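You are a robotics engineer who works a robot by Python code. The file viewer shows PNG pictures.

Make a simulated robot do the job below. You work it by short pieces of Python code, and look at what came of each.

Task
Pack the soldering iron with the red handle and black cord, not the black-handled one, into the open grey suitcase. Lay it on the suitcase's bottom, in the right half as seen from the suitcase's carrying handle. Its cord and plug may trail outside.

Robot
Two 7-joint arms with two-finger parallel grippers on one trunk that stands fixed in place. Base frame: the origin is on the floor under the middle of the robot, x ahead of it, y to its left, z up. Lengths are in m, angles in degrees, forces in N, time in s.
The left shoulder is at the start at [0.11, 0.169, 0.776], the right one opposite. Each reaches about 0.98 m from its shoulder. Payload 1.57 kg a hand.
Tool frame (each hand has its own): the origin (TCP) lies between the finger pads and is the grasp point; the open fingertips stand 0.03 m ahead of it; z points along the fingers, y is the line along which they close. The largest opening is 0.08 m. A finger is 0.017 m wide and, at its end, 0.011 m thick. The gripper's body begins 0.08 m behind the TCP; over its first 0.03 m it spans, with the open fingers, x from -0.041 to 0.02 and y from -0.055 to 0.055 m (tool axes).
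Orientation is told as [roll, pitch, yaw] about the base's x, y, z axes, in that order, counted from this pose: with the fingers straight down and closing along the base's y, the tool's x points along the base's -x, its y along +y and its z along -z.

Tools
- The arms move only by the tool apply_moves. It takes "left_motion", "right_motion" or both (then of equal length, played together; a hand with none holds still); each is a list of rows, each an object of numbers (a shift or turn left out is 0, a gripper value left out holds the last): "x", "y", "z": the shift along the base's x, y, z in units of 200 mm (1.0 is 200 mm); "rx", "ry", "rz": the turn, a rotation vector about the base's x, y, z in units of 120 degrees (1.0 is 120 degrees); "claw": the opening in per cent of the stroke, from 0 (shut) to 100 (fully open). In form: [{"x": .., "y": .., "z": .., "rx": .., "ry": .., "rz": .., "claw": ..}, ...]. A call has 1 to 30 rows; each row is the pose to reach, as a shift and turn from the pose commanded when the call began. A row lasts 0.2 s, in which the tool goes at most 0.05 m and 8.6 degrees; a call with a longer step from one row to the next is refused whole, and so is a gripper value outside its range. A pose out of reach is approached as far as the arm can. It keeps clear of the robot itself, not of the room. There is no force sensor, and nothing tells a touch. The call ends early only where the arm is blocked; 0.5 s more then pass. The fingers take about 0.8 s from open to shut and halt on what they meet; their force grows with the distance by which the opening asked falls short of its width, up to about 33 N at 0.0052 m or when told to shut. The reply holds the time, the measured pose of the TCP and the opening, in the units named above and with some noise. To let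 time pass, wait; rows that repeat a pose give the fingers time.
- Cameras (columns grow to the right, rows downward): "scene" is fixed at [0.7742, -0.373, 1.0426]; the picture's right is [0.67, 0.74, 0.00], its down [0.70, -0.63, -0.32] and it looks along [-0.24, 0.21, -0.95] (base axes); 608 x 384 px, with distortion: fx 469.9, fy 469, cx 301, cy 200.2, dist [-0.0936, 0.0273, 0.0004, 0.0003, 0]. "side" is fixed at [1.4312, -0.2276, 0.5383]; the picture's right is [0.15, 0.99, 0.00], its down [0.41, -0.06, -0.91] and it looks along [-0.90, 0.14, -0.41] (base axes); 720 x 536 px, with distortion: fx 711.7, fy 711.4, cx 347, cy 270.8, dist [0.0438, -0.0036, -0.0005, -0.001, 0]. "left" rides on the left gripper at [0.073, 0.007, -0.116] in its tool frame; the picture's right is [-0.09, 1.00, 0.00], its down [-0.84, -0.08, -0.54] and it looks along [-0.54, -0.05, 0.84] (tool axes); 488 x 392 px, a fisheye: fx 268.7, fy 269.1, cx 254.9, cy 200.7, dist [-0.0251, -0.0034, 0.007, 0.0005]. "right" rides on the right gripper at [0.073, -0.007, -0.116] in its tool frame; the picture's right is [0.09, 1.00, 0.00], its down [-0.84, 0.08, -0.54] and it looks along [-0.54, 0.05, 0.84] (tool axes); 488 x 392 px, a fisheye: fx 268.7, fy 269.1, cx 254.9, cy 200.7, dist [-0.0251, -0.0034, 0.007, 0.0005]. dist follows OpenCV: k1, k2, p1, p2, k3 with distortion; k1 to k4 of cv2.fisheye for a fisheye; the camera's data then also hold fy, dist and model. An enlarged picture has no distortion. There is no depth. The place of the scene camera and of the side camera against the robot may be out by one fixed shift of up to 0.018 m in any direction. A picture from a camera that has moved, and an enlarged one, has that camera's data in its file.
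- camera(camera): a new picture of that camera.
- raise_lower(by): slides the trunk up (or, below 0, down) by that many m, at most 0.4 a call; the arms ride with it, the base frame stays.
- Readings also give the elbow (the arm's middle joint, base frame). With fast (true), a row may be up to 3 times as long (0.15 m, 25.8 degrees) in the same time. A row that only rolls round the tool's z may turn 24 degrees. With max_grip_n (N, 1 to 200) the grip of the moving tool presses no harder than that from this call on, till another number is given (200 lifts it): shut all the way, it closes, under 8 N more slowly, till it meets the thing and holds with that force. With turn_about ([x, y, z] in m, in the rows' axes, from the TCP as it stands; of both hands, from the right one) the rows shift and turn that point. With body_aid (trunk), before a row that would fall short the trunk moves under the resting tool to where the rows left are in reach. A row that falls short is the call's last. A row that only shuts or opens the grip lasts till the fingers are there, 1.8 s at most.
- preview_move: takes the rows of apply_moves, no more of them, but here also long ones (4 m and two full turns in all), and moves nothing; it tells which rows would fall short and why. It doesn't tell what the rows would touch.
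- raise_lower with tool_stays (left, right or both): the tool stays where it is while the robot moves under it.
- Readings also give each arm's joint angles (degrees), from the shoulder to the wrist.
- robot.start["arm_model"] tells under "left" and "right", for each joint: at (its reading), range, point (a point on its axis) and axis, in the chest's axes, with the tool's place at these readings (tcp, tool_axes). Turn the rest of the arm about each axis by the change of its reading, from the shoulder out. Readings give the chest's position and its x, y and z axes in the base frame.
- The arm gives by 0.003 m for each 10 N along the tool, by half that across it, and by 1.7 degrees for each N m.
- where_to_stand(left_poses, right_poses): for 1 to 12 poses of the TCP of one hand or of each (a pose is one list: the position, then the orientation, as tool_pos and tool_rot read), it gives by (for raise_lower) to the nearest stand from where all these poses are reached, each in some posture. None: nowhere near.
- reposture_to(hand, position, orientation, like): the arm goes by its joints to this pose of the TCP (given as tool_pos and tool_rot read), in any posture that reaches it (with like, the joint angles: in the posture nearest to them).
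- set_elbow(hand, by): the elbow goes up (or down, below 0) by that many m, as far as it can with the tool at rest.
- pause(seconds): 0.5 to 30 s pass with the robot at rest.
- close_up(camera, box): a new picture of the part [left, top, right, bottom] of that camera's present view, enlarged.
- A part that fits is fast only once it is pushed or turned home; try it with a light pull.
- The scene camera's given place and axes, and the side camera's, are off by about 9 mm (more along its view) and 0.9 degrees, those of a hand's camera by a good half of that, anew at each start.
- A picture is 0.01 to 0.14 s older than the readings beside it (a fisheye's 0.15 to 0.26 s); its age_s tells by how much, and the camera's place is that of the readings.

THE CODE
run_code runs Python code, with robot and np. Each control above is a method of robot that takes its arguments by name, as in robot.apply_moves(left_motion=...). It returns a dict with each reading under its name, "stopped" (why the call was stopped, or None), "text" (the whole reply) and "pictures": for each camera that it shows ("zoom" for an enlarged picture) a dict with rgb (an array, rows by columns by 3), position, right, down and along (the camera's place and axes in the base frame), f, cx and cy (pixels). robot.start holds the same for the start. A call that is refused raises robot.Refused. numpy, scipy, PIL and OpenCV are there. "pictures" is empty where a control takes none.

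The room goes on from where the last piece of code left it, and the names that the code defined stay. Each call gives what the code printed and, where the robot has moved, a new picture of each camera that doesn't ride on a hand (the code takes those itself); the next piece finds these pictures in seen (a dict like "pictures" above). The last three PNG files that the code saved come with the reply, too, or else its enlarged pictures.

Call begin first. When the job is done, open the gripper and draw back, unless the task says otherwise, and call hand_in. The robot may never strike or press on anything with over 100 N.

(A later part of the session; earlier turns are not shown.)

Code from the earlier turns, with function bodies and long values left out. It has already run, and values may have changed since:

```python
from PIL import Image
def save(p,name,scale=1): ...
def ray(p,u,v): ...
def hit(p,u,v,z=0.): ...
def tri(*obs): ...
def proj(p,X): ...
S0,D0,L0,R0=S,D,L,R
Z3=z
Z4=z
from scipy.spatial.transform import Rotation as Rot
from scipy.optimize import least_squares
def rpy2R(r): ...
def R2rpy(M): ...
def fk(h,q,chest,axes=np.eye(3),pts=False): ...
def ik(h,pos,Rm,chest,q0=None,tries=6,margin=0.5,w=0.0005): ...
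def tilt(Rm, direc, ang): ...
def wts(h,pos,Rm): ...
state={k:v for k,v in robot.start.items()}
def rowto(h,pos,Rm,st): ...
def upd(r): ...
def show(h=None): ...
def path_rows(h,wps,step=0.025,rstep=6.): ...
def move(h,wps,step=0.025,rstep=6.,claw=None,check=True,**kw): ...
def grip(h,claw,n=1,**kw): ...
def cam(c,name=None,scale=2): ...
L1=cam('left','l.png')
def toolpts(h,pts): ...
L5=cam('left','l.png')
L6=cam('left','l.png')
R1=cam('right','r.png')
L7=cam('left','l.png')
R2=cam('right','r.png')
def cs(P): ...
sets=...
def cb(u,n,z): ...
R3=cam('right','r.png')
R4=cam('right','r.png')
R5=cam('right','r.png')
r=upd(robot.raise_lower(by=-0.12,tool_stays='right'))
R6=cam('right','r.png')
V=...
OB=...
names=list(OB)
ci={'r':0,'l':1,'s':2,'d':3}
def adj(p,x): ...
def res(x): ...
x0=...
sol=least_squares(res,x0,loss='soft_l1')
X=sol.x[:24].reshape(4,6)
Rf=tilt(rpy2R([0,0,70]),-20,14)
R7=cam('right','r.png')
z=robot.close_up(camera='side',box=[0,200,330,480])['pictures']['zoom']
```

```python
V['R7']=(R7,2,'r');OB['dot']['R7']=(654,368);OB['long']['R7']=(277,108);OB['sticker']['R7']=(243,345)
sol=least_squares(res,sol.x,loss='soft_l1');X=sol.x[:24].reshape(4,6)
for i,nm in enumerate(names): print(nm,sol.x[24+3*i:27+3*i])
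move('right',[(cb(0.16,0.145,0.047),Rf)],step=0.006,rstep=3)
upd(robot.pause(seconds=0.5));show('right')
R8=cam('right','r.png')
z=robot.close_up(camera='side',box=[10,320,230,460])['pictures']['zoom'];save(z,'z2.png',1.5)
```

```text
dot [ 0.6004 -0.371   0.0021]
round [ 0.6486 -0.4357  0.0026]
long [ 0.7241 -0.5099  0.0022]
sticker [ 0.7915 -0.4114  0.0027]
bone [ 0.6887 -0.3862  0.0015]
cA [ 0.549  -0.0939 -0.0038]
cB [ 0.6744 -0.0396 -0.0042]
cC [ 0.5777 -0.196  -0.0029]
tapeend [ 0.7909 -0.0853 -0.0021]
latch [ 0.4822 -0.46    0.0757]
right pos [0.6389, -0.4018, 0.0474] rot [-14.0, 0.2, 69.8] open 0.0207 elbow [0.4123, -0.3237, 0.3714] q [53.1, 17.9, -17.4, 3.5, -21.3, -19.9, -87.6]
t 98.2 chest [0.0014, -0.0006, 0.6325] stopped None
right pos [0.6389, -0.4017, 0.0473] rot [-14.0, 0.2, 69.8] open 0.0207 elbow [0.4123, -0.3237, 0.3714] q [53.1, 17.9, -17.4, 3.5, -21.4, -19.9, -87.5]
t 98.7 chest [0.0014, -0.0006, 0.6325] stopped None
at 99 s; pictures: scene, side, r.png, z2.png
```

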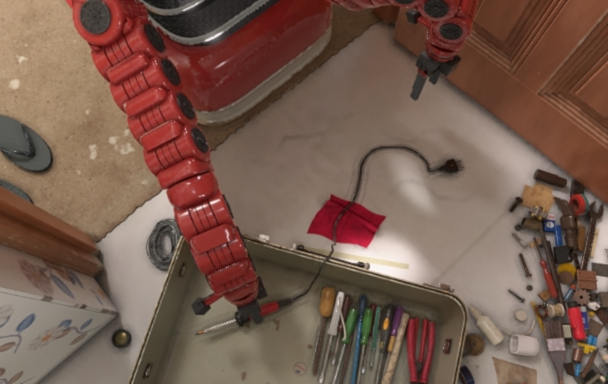

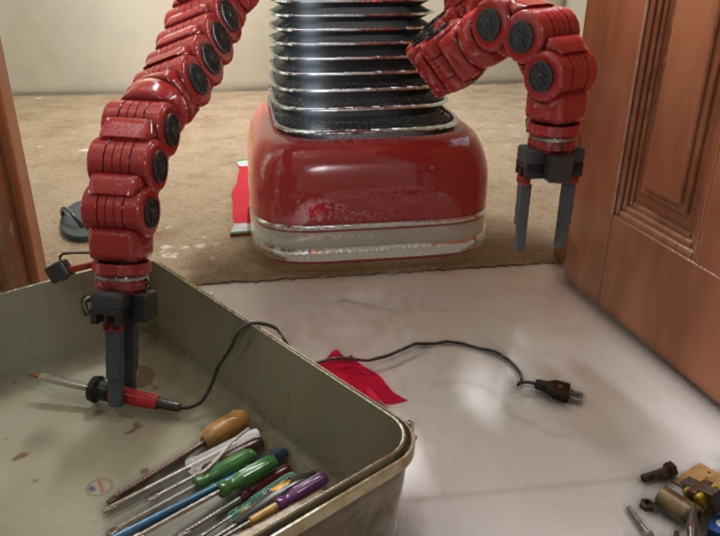

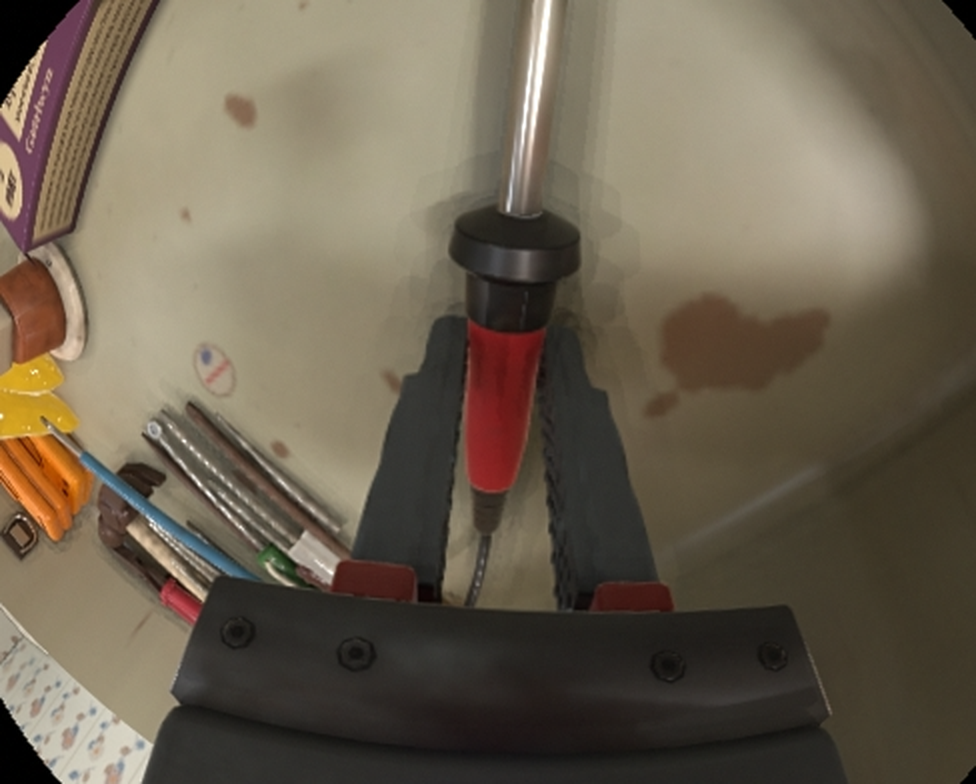

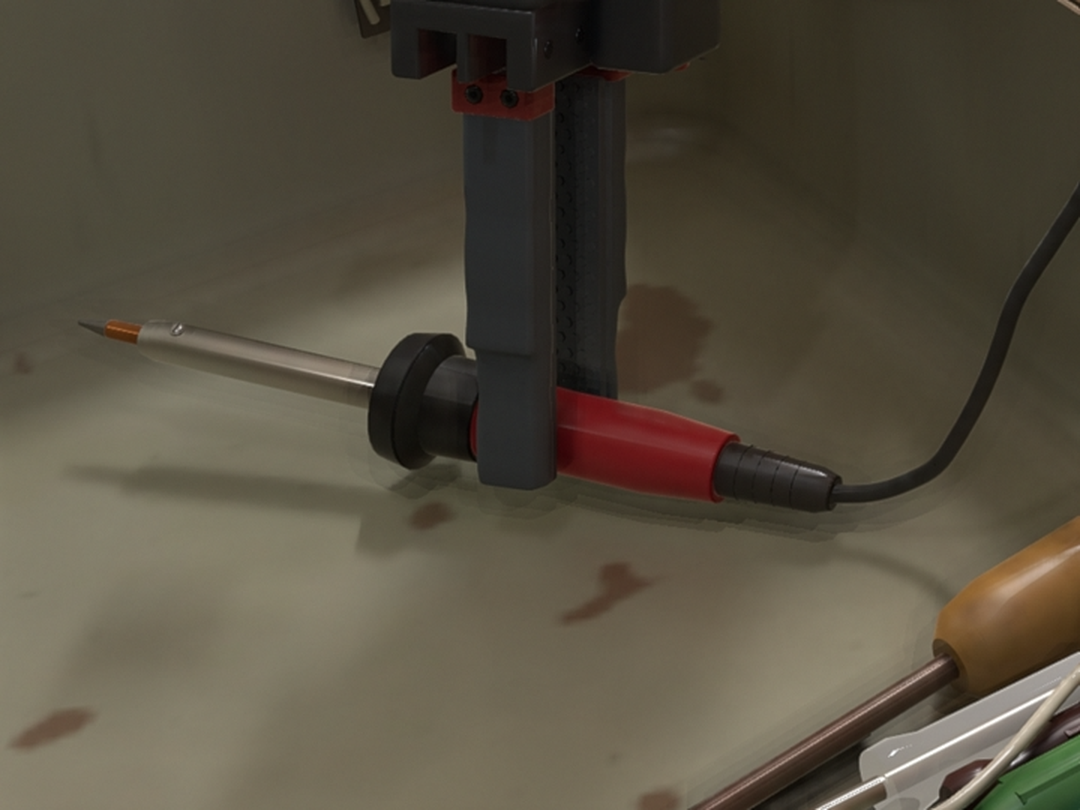

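```python
upd(robot.apply_moves(right_motion=[{'z':-0.0125},{'z':-0.025},{'z':-0.025}]));show('right')
upd(robot.apply_moves(right_motion=[{'claw':c} for c in [20,24,28,32,36,40,40,40]]));show('right')
upd(robot.pause(seconds=1))
R9=cam('right','r.png')
z=robot.close_up(camera='side',box=[10,320,230,460])['pictures']['zoom'];save(z,'z2.png',1.5)
```

```text
right pos [0.6389, -0.4033, 0.0412] rot [-14.1, 0.2, 69.8] open 0.0207 elbow [0.4134, -0.3273, 0.3714] q [52.2, 18.3, -16.6, 2.7, -20.2, -19.1, -87.0]
t 99.5 chest [0.0014, -0.0006, 0.6325] stopped None
right pos [0.6393, -0.4031, 0.0416] rot [-14.0, -0.1, 69.8] open 0.0319 elbow [0.417, -0.3282, 0.374] q [51.9, 18.6, -16.4, 2.4, -19.6, -19.0, -86.9]
t 101.7 chest [0.0013, -0.0006, 0.6325] stopped None
at 103 s; pictures: scene, side, r.png, z2.png
```

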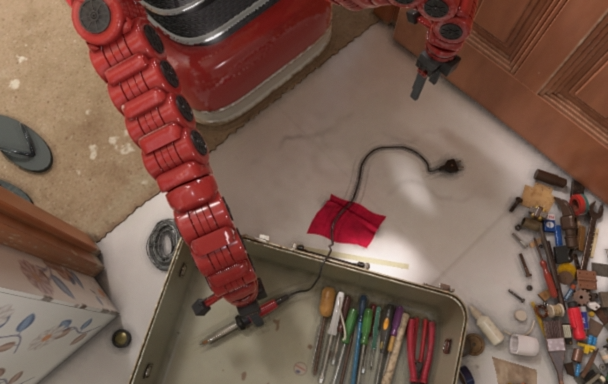

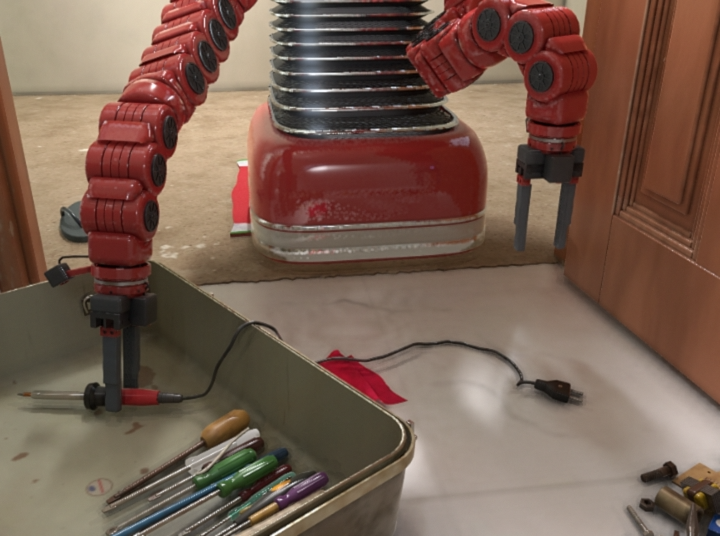

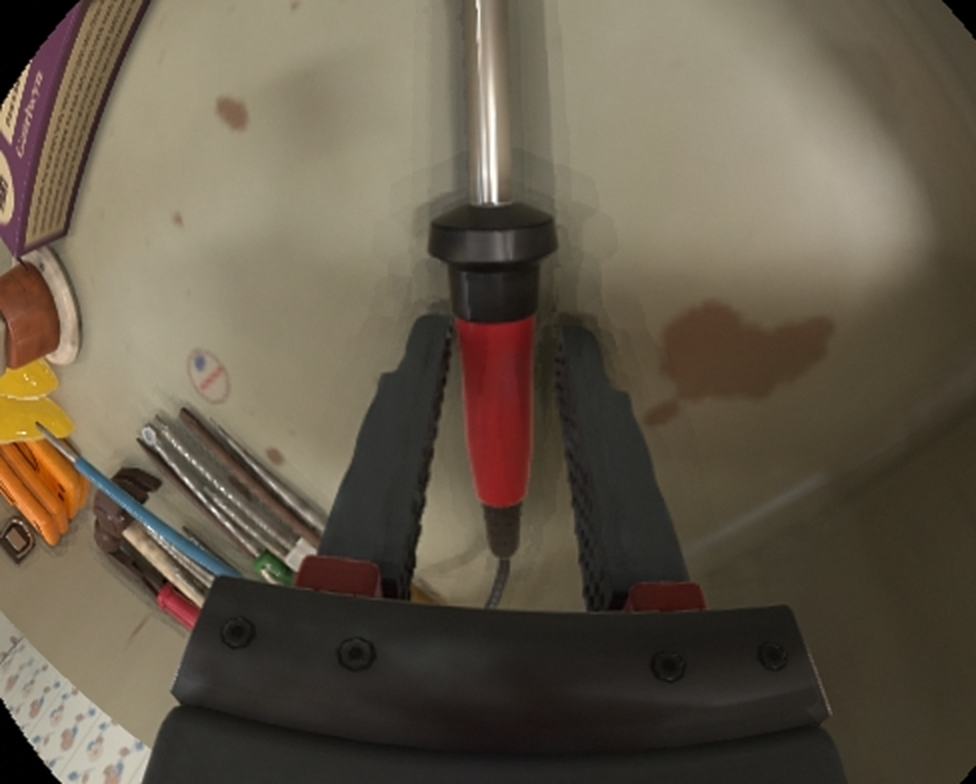

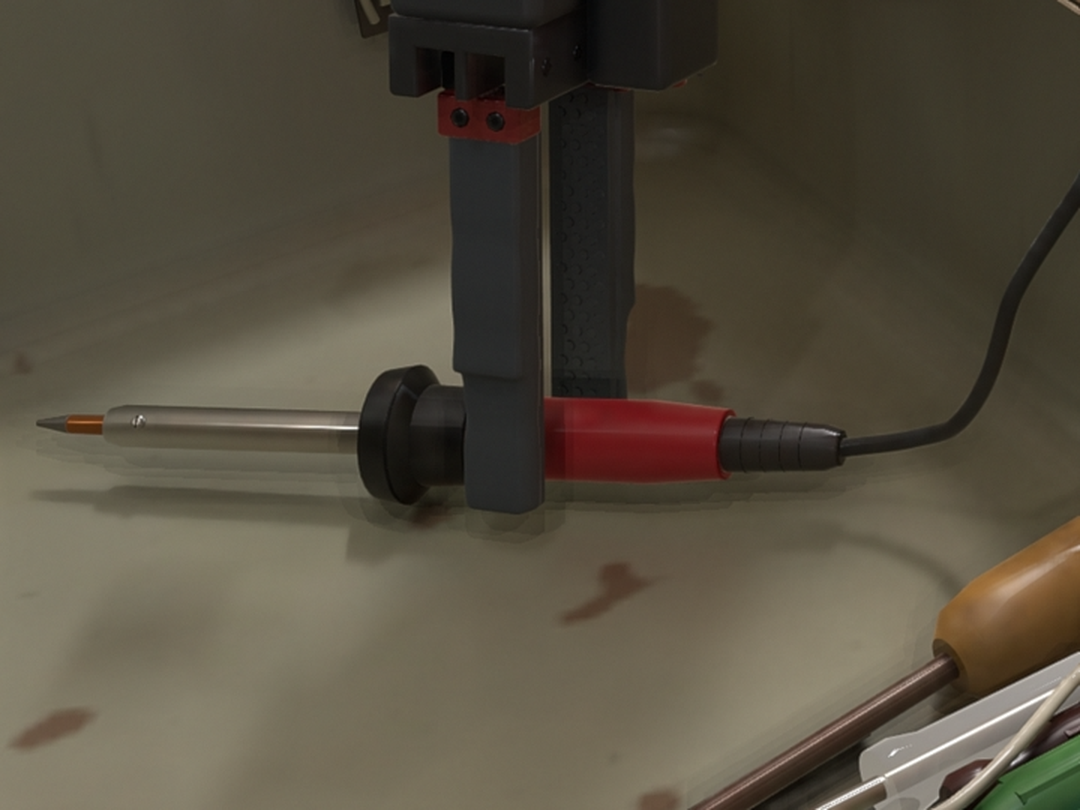

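```python
p=np.array(state['right_tool_pos']);ax=Rf[:,2]
move('right',[(p-0.012*ax,Rf)],step=0.004,claw=45)
move('right',[(p-0.06*ax,Rf)],step=0.008,claw=60)
move('right',[(p-0.16*ax,Rf)],step=0.015,claw=100)
upd(robot.pause(seconds=1))
Za=robot.close_up(camera='side',box=[0,300,300,470])['pictures']['zoom']
upd(robot.pause(seconds=5))
R10=cam('right','r.png')
Zb=robot.close_up(camera='side',box=[0,300,300,470])['pictures']['zoom'];save(Za,'z1.png',1.5);save(Zb,'z2.png',1.5)
```

```text
right pos [0.6357, -0.4019, 0.0543] rot [-14.2, 0.1, 70.2] open 0.036 elbow [0.4058, -0.3228, 0.368] q [55.5, 16.9, -18.9, 4.8, -23.7, -21.0, -89.3]
t 103.8 chest [0.0013, -0.0005, 0.6325] stopped None
right pos [0.6253, -0.3991, 0.0997] rot [-14.1, 0.1, 70.4] open 0.0479 elbow [0.3961, -0.2927, 0.3646] q [58.7, 13.0, -23.6, 11.2, -32.9, -26.6, -97.8]
t 105.6 chest [0.0013, -0.0005, 0.6331] stopped None
right pos [0.6037, -0.3897, 0.1982] rot [-14.1, 0.1, 69.9] open 0.08 elbow [0.4, -0.246, 0.404] q [52.5, 11.0, -28.5, 19.6, -46.5, -34.3, -109.9]
t 107.7 chest [0.0013, -0.0004, 0.6331] stopped None
at 114 s; pictures: scene, side, r.png, z1.png, z2.png
```

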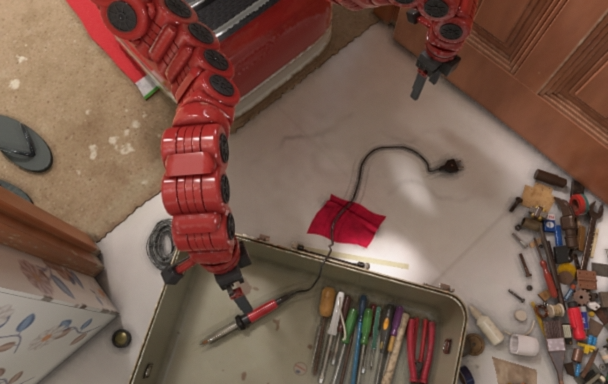

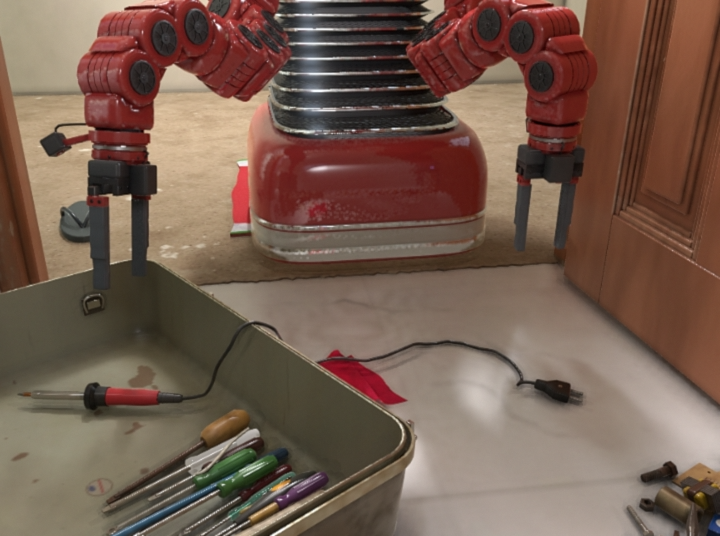

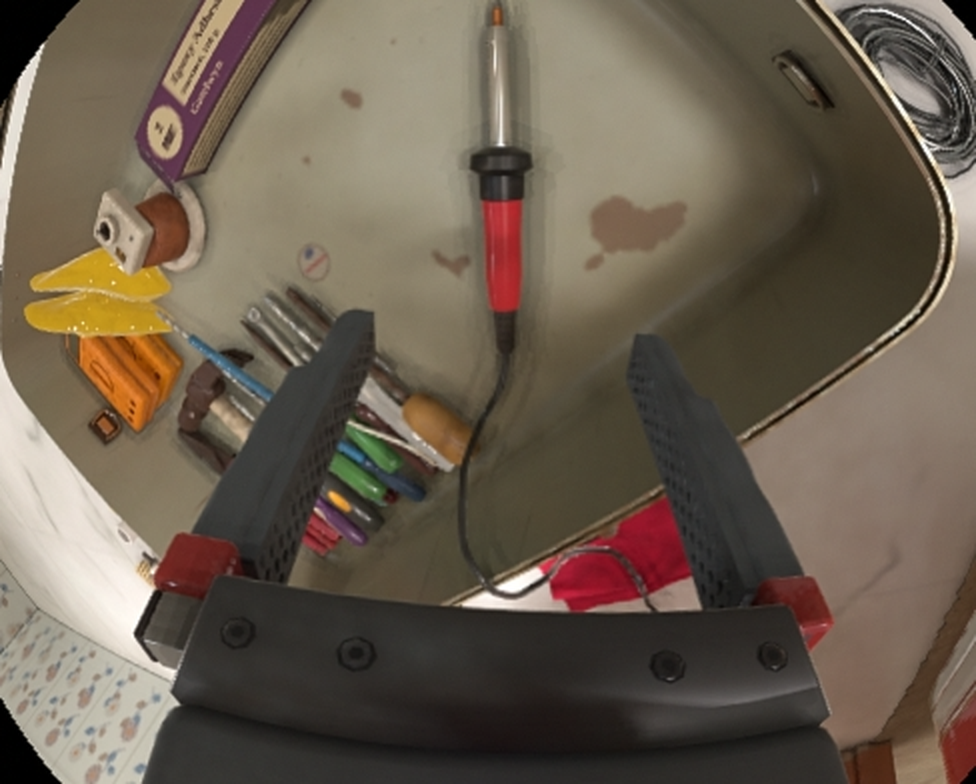

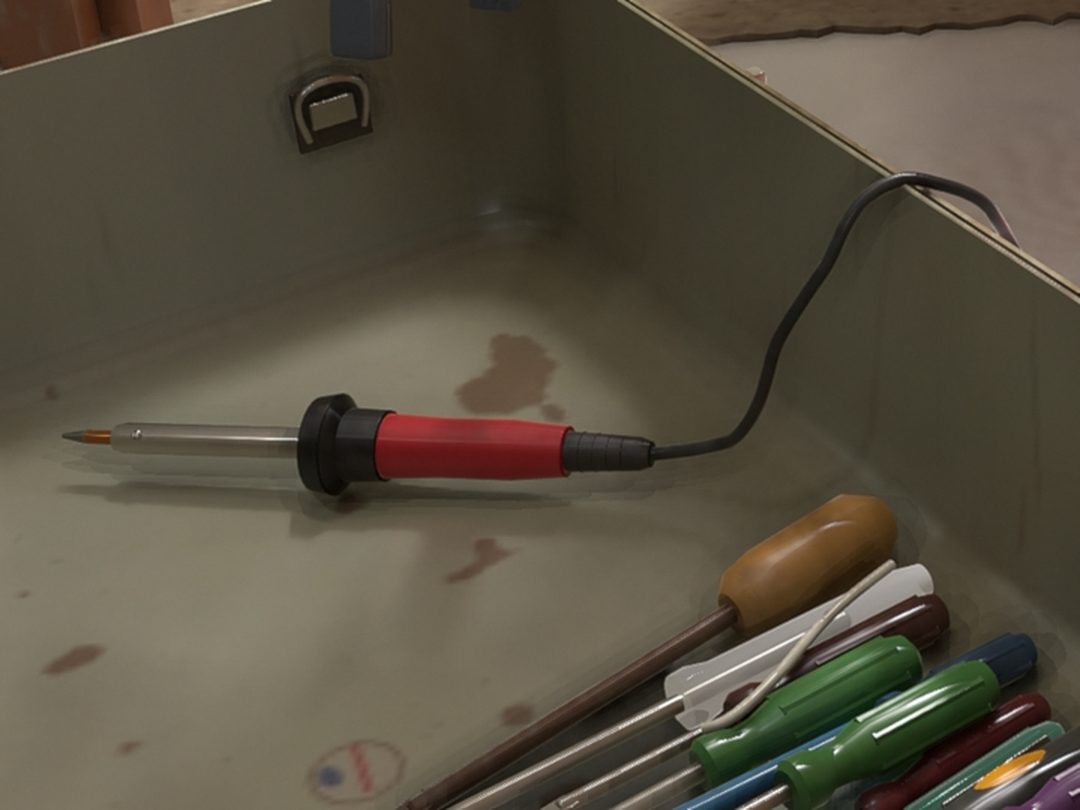

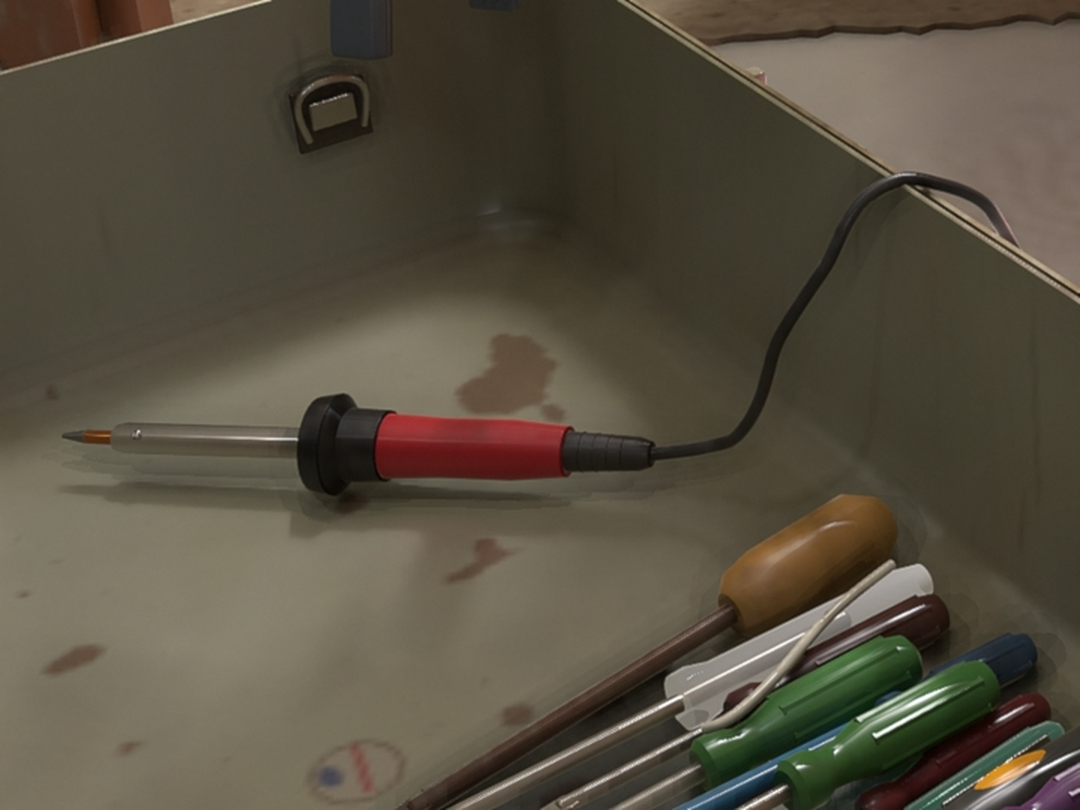

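```python
Rr=adj(R10,X[0]);Zs=adj(Zb,X[3]);k=1080/Zb['rgb'].shape[1]
for nm,a,b in [('tip',(498,1),(63,436)),('collar',(501,161),(325,444)),('rear',(506,352),(654,453))]:
    P,e=tri((Rr,a[0]/2,a[1]/2),(Zs,b[0]/k,b[1]/k));print(nm,P,e,cs(P))
upd(robot.raise_lower(by=0.12))
move('right',[([0.54,-0.30,0.32],rpy2R([0,0,30]))],step=0.02,rstep=5)
grip('left',100)
upd(robot.pause(seconds=3))
Se=cam('scene')
Image.fromarray(np.vstack([S0['rgb'],Se['rgb']])).resize((1216,1536),Image.LANCZOS).save('cmp.png')
z=robot.close_up(camera='scene',box=[490,150,608,250])['pictures']['zoom']
Image.fromarray(np.vstack([Z3['rgb'],z['rgb']])).resize((912,1152),Image.LANCZOS).save('cmp2.png')
z=robot.close_up(camera='scene',box=[100,200,480,384])['pictures']['zoom']
Image.fromarray(np.vstack([Z4['rgb'],z['rgb']])).resize((912,1152),Image.LANCZOS).save('cmp3.png')
```

```text
tip [ 0.6144 -0.5351  0.0167] [0.0022, 0.0022] [0.071 0.244]
collar [ 0.636  -0.4424  0.0191] [0.0014, 0.0014] [0.139 0.177]
rear [ 0.6622 -0.3279  0.0218] [0.0009, 0.0009] [0.221 0.093]
right pos [0.5386, -0.2999, 0.3212] rot [0.2, -0.1, 29.8] open 0.08 elbow [0.3962, -0.1753, 0.5363] q [41.0, 9.5, -32.3, 22.9, -65.1, -39.7, -72.1]
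t 118.2 chest [0.0017, -0.0003, 0.7512] stopped None
left pos [0.5401, 0.1802, 0.2999] rot [0.0, 0.3, 0.1] open 0.0801 elbow [0.3727, 0.0871, 0.5196] q [21.0, 8.2, -30.0, 24.6, -63.7, -39.6, -29.1]
t 118.9 chest [0.0017, -0.0003, 0.7512] stopped None
at 122 s; pictures: scene, side, cmp.png, cmp2.png, cmp3.png
```

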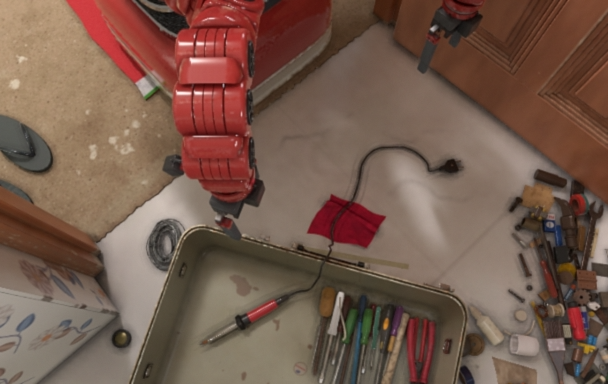

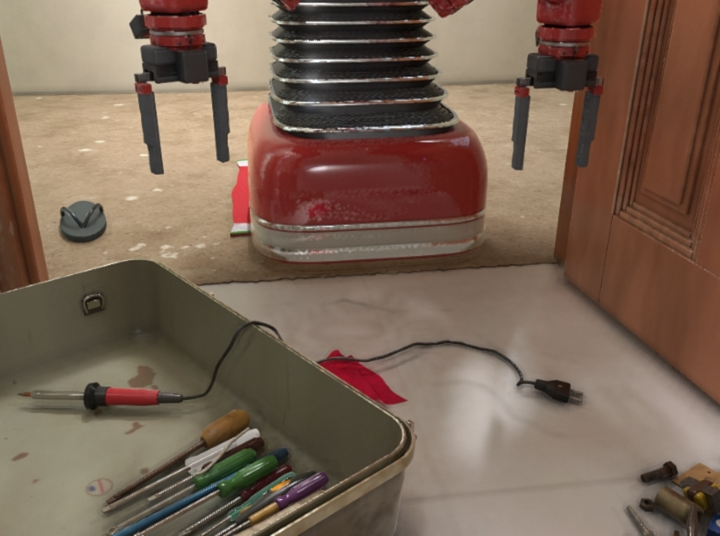

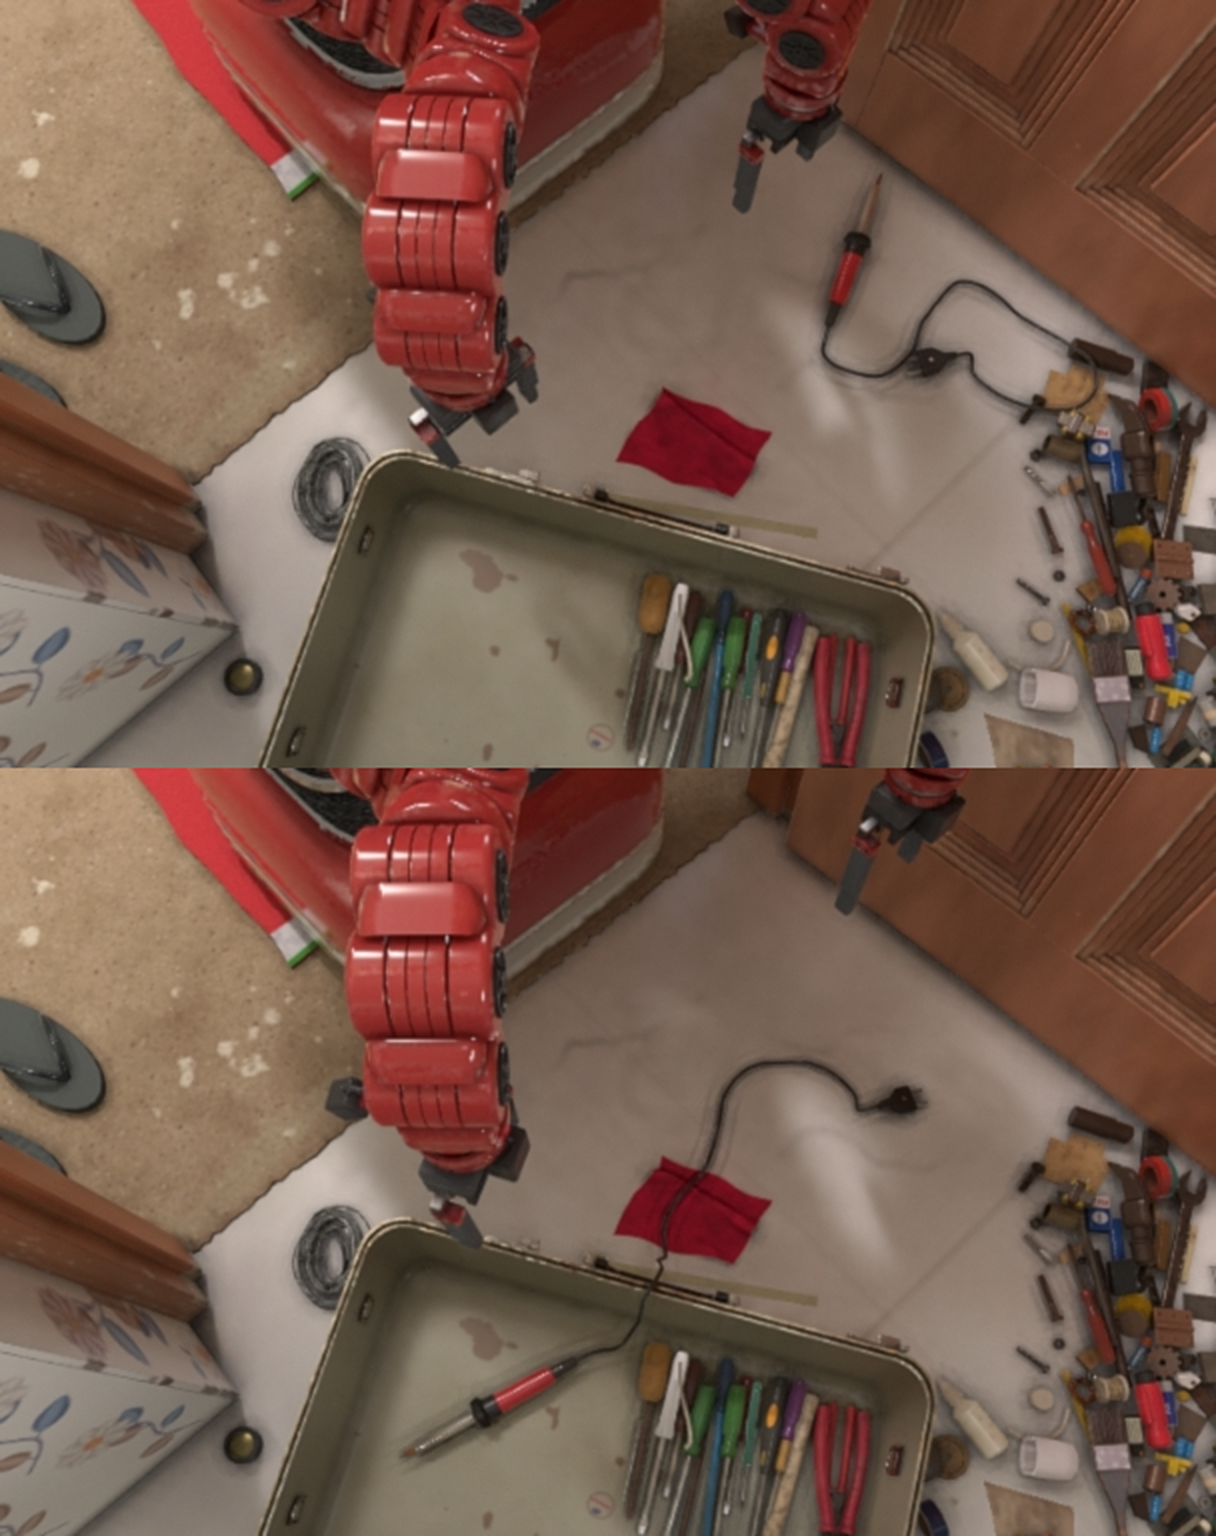

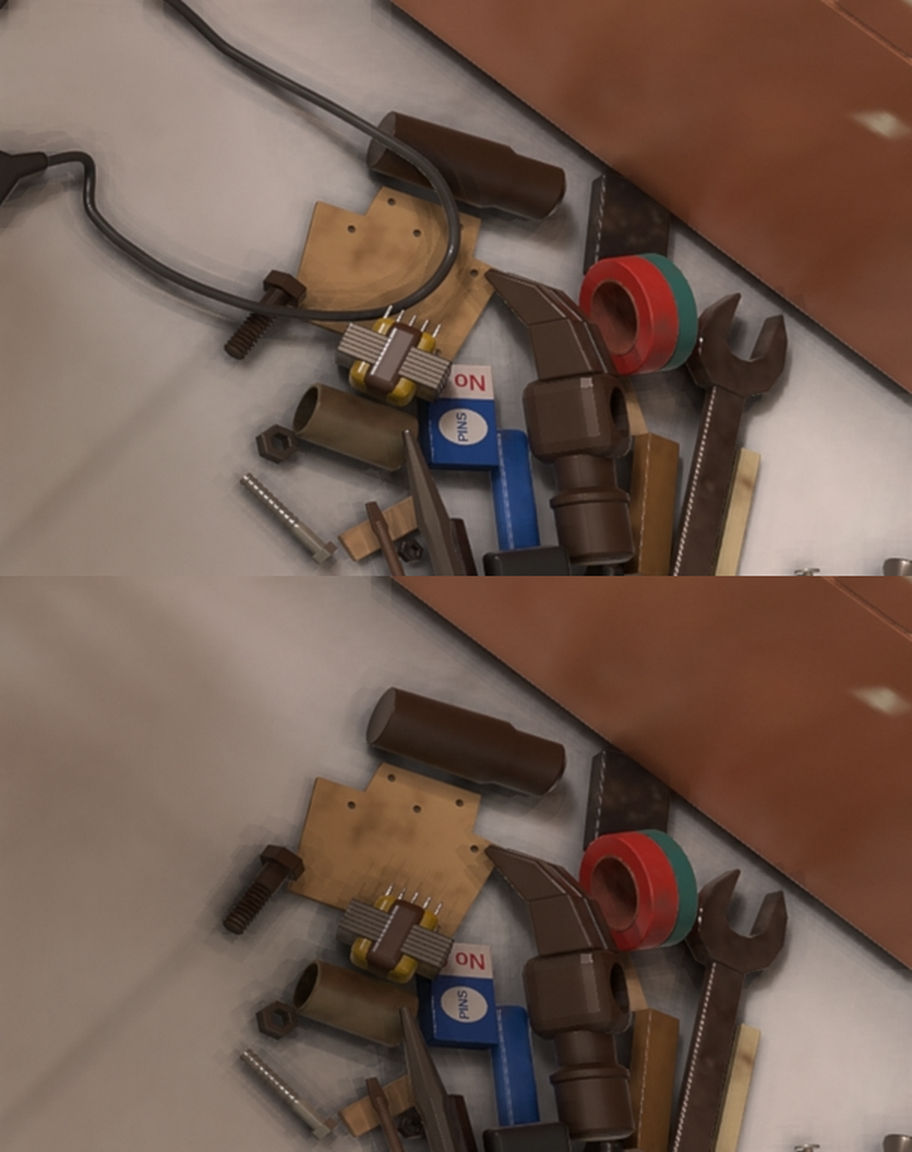

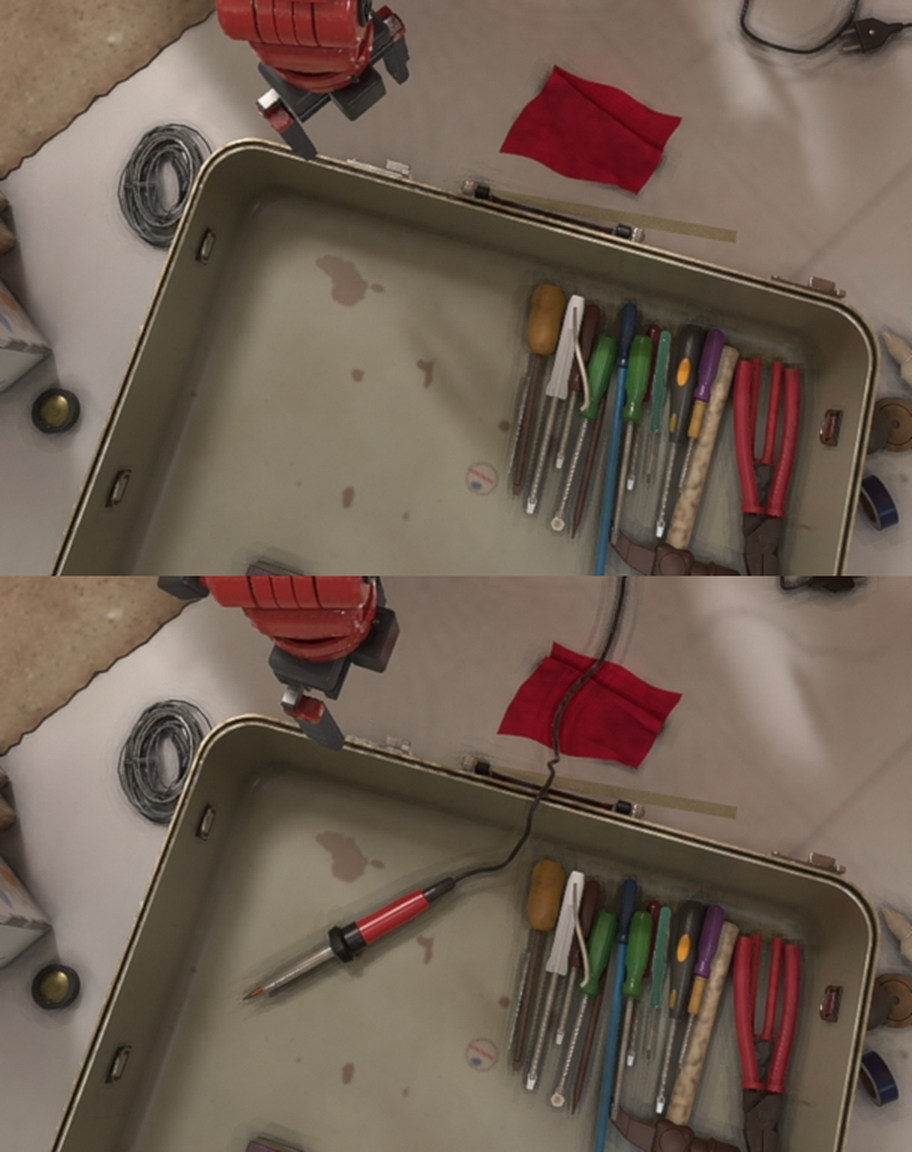

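Request:
hand_in()

```text
Handed in.
```

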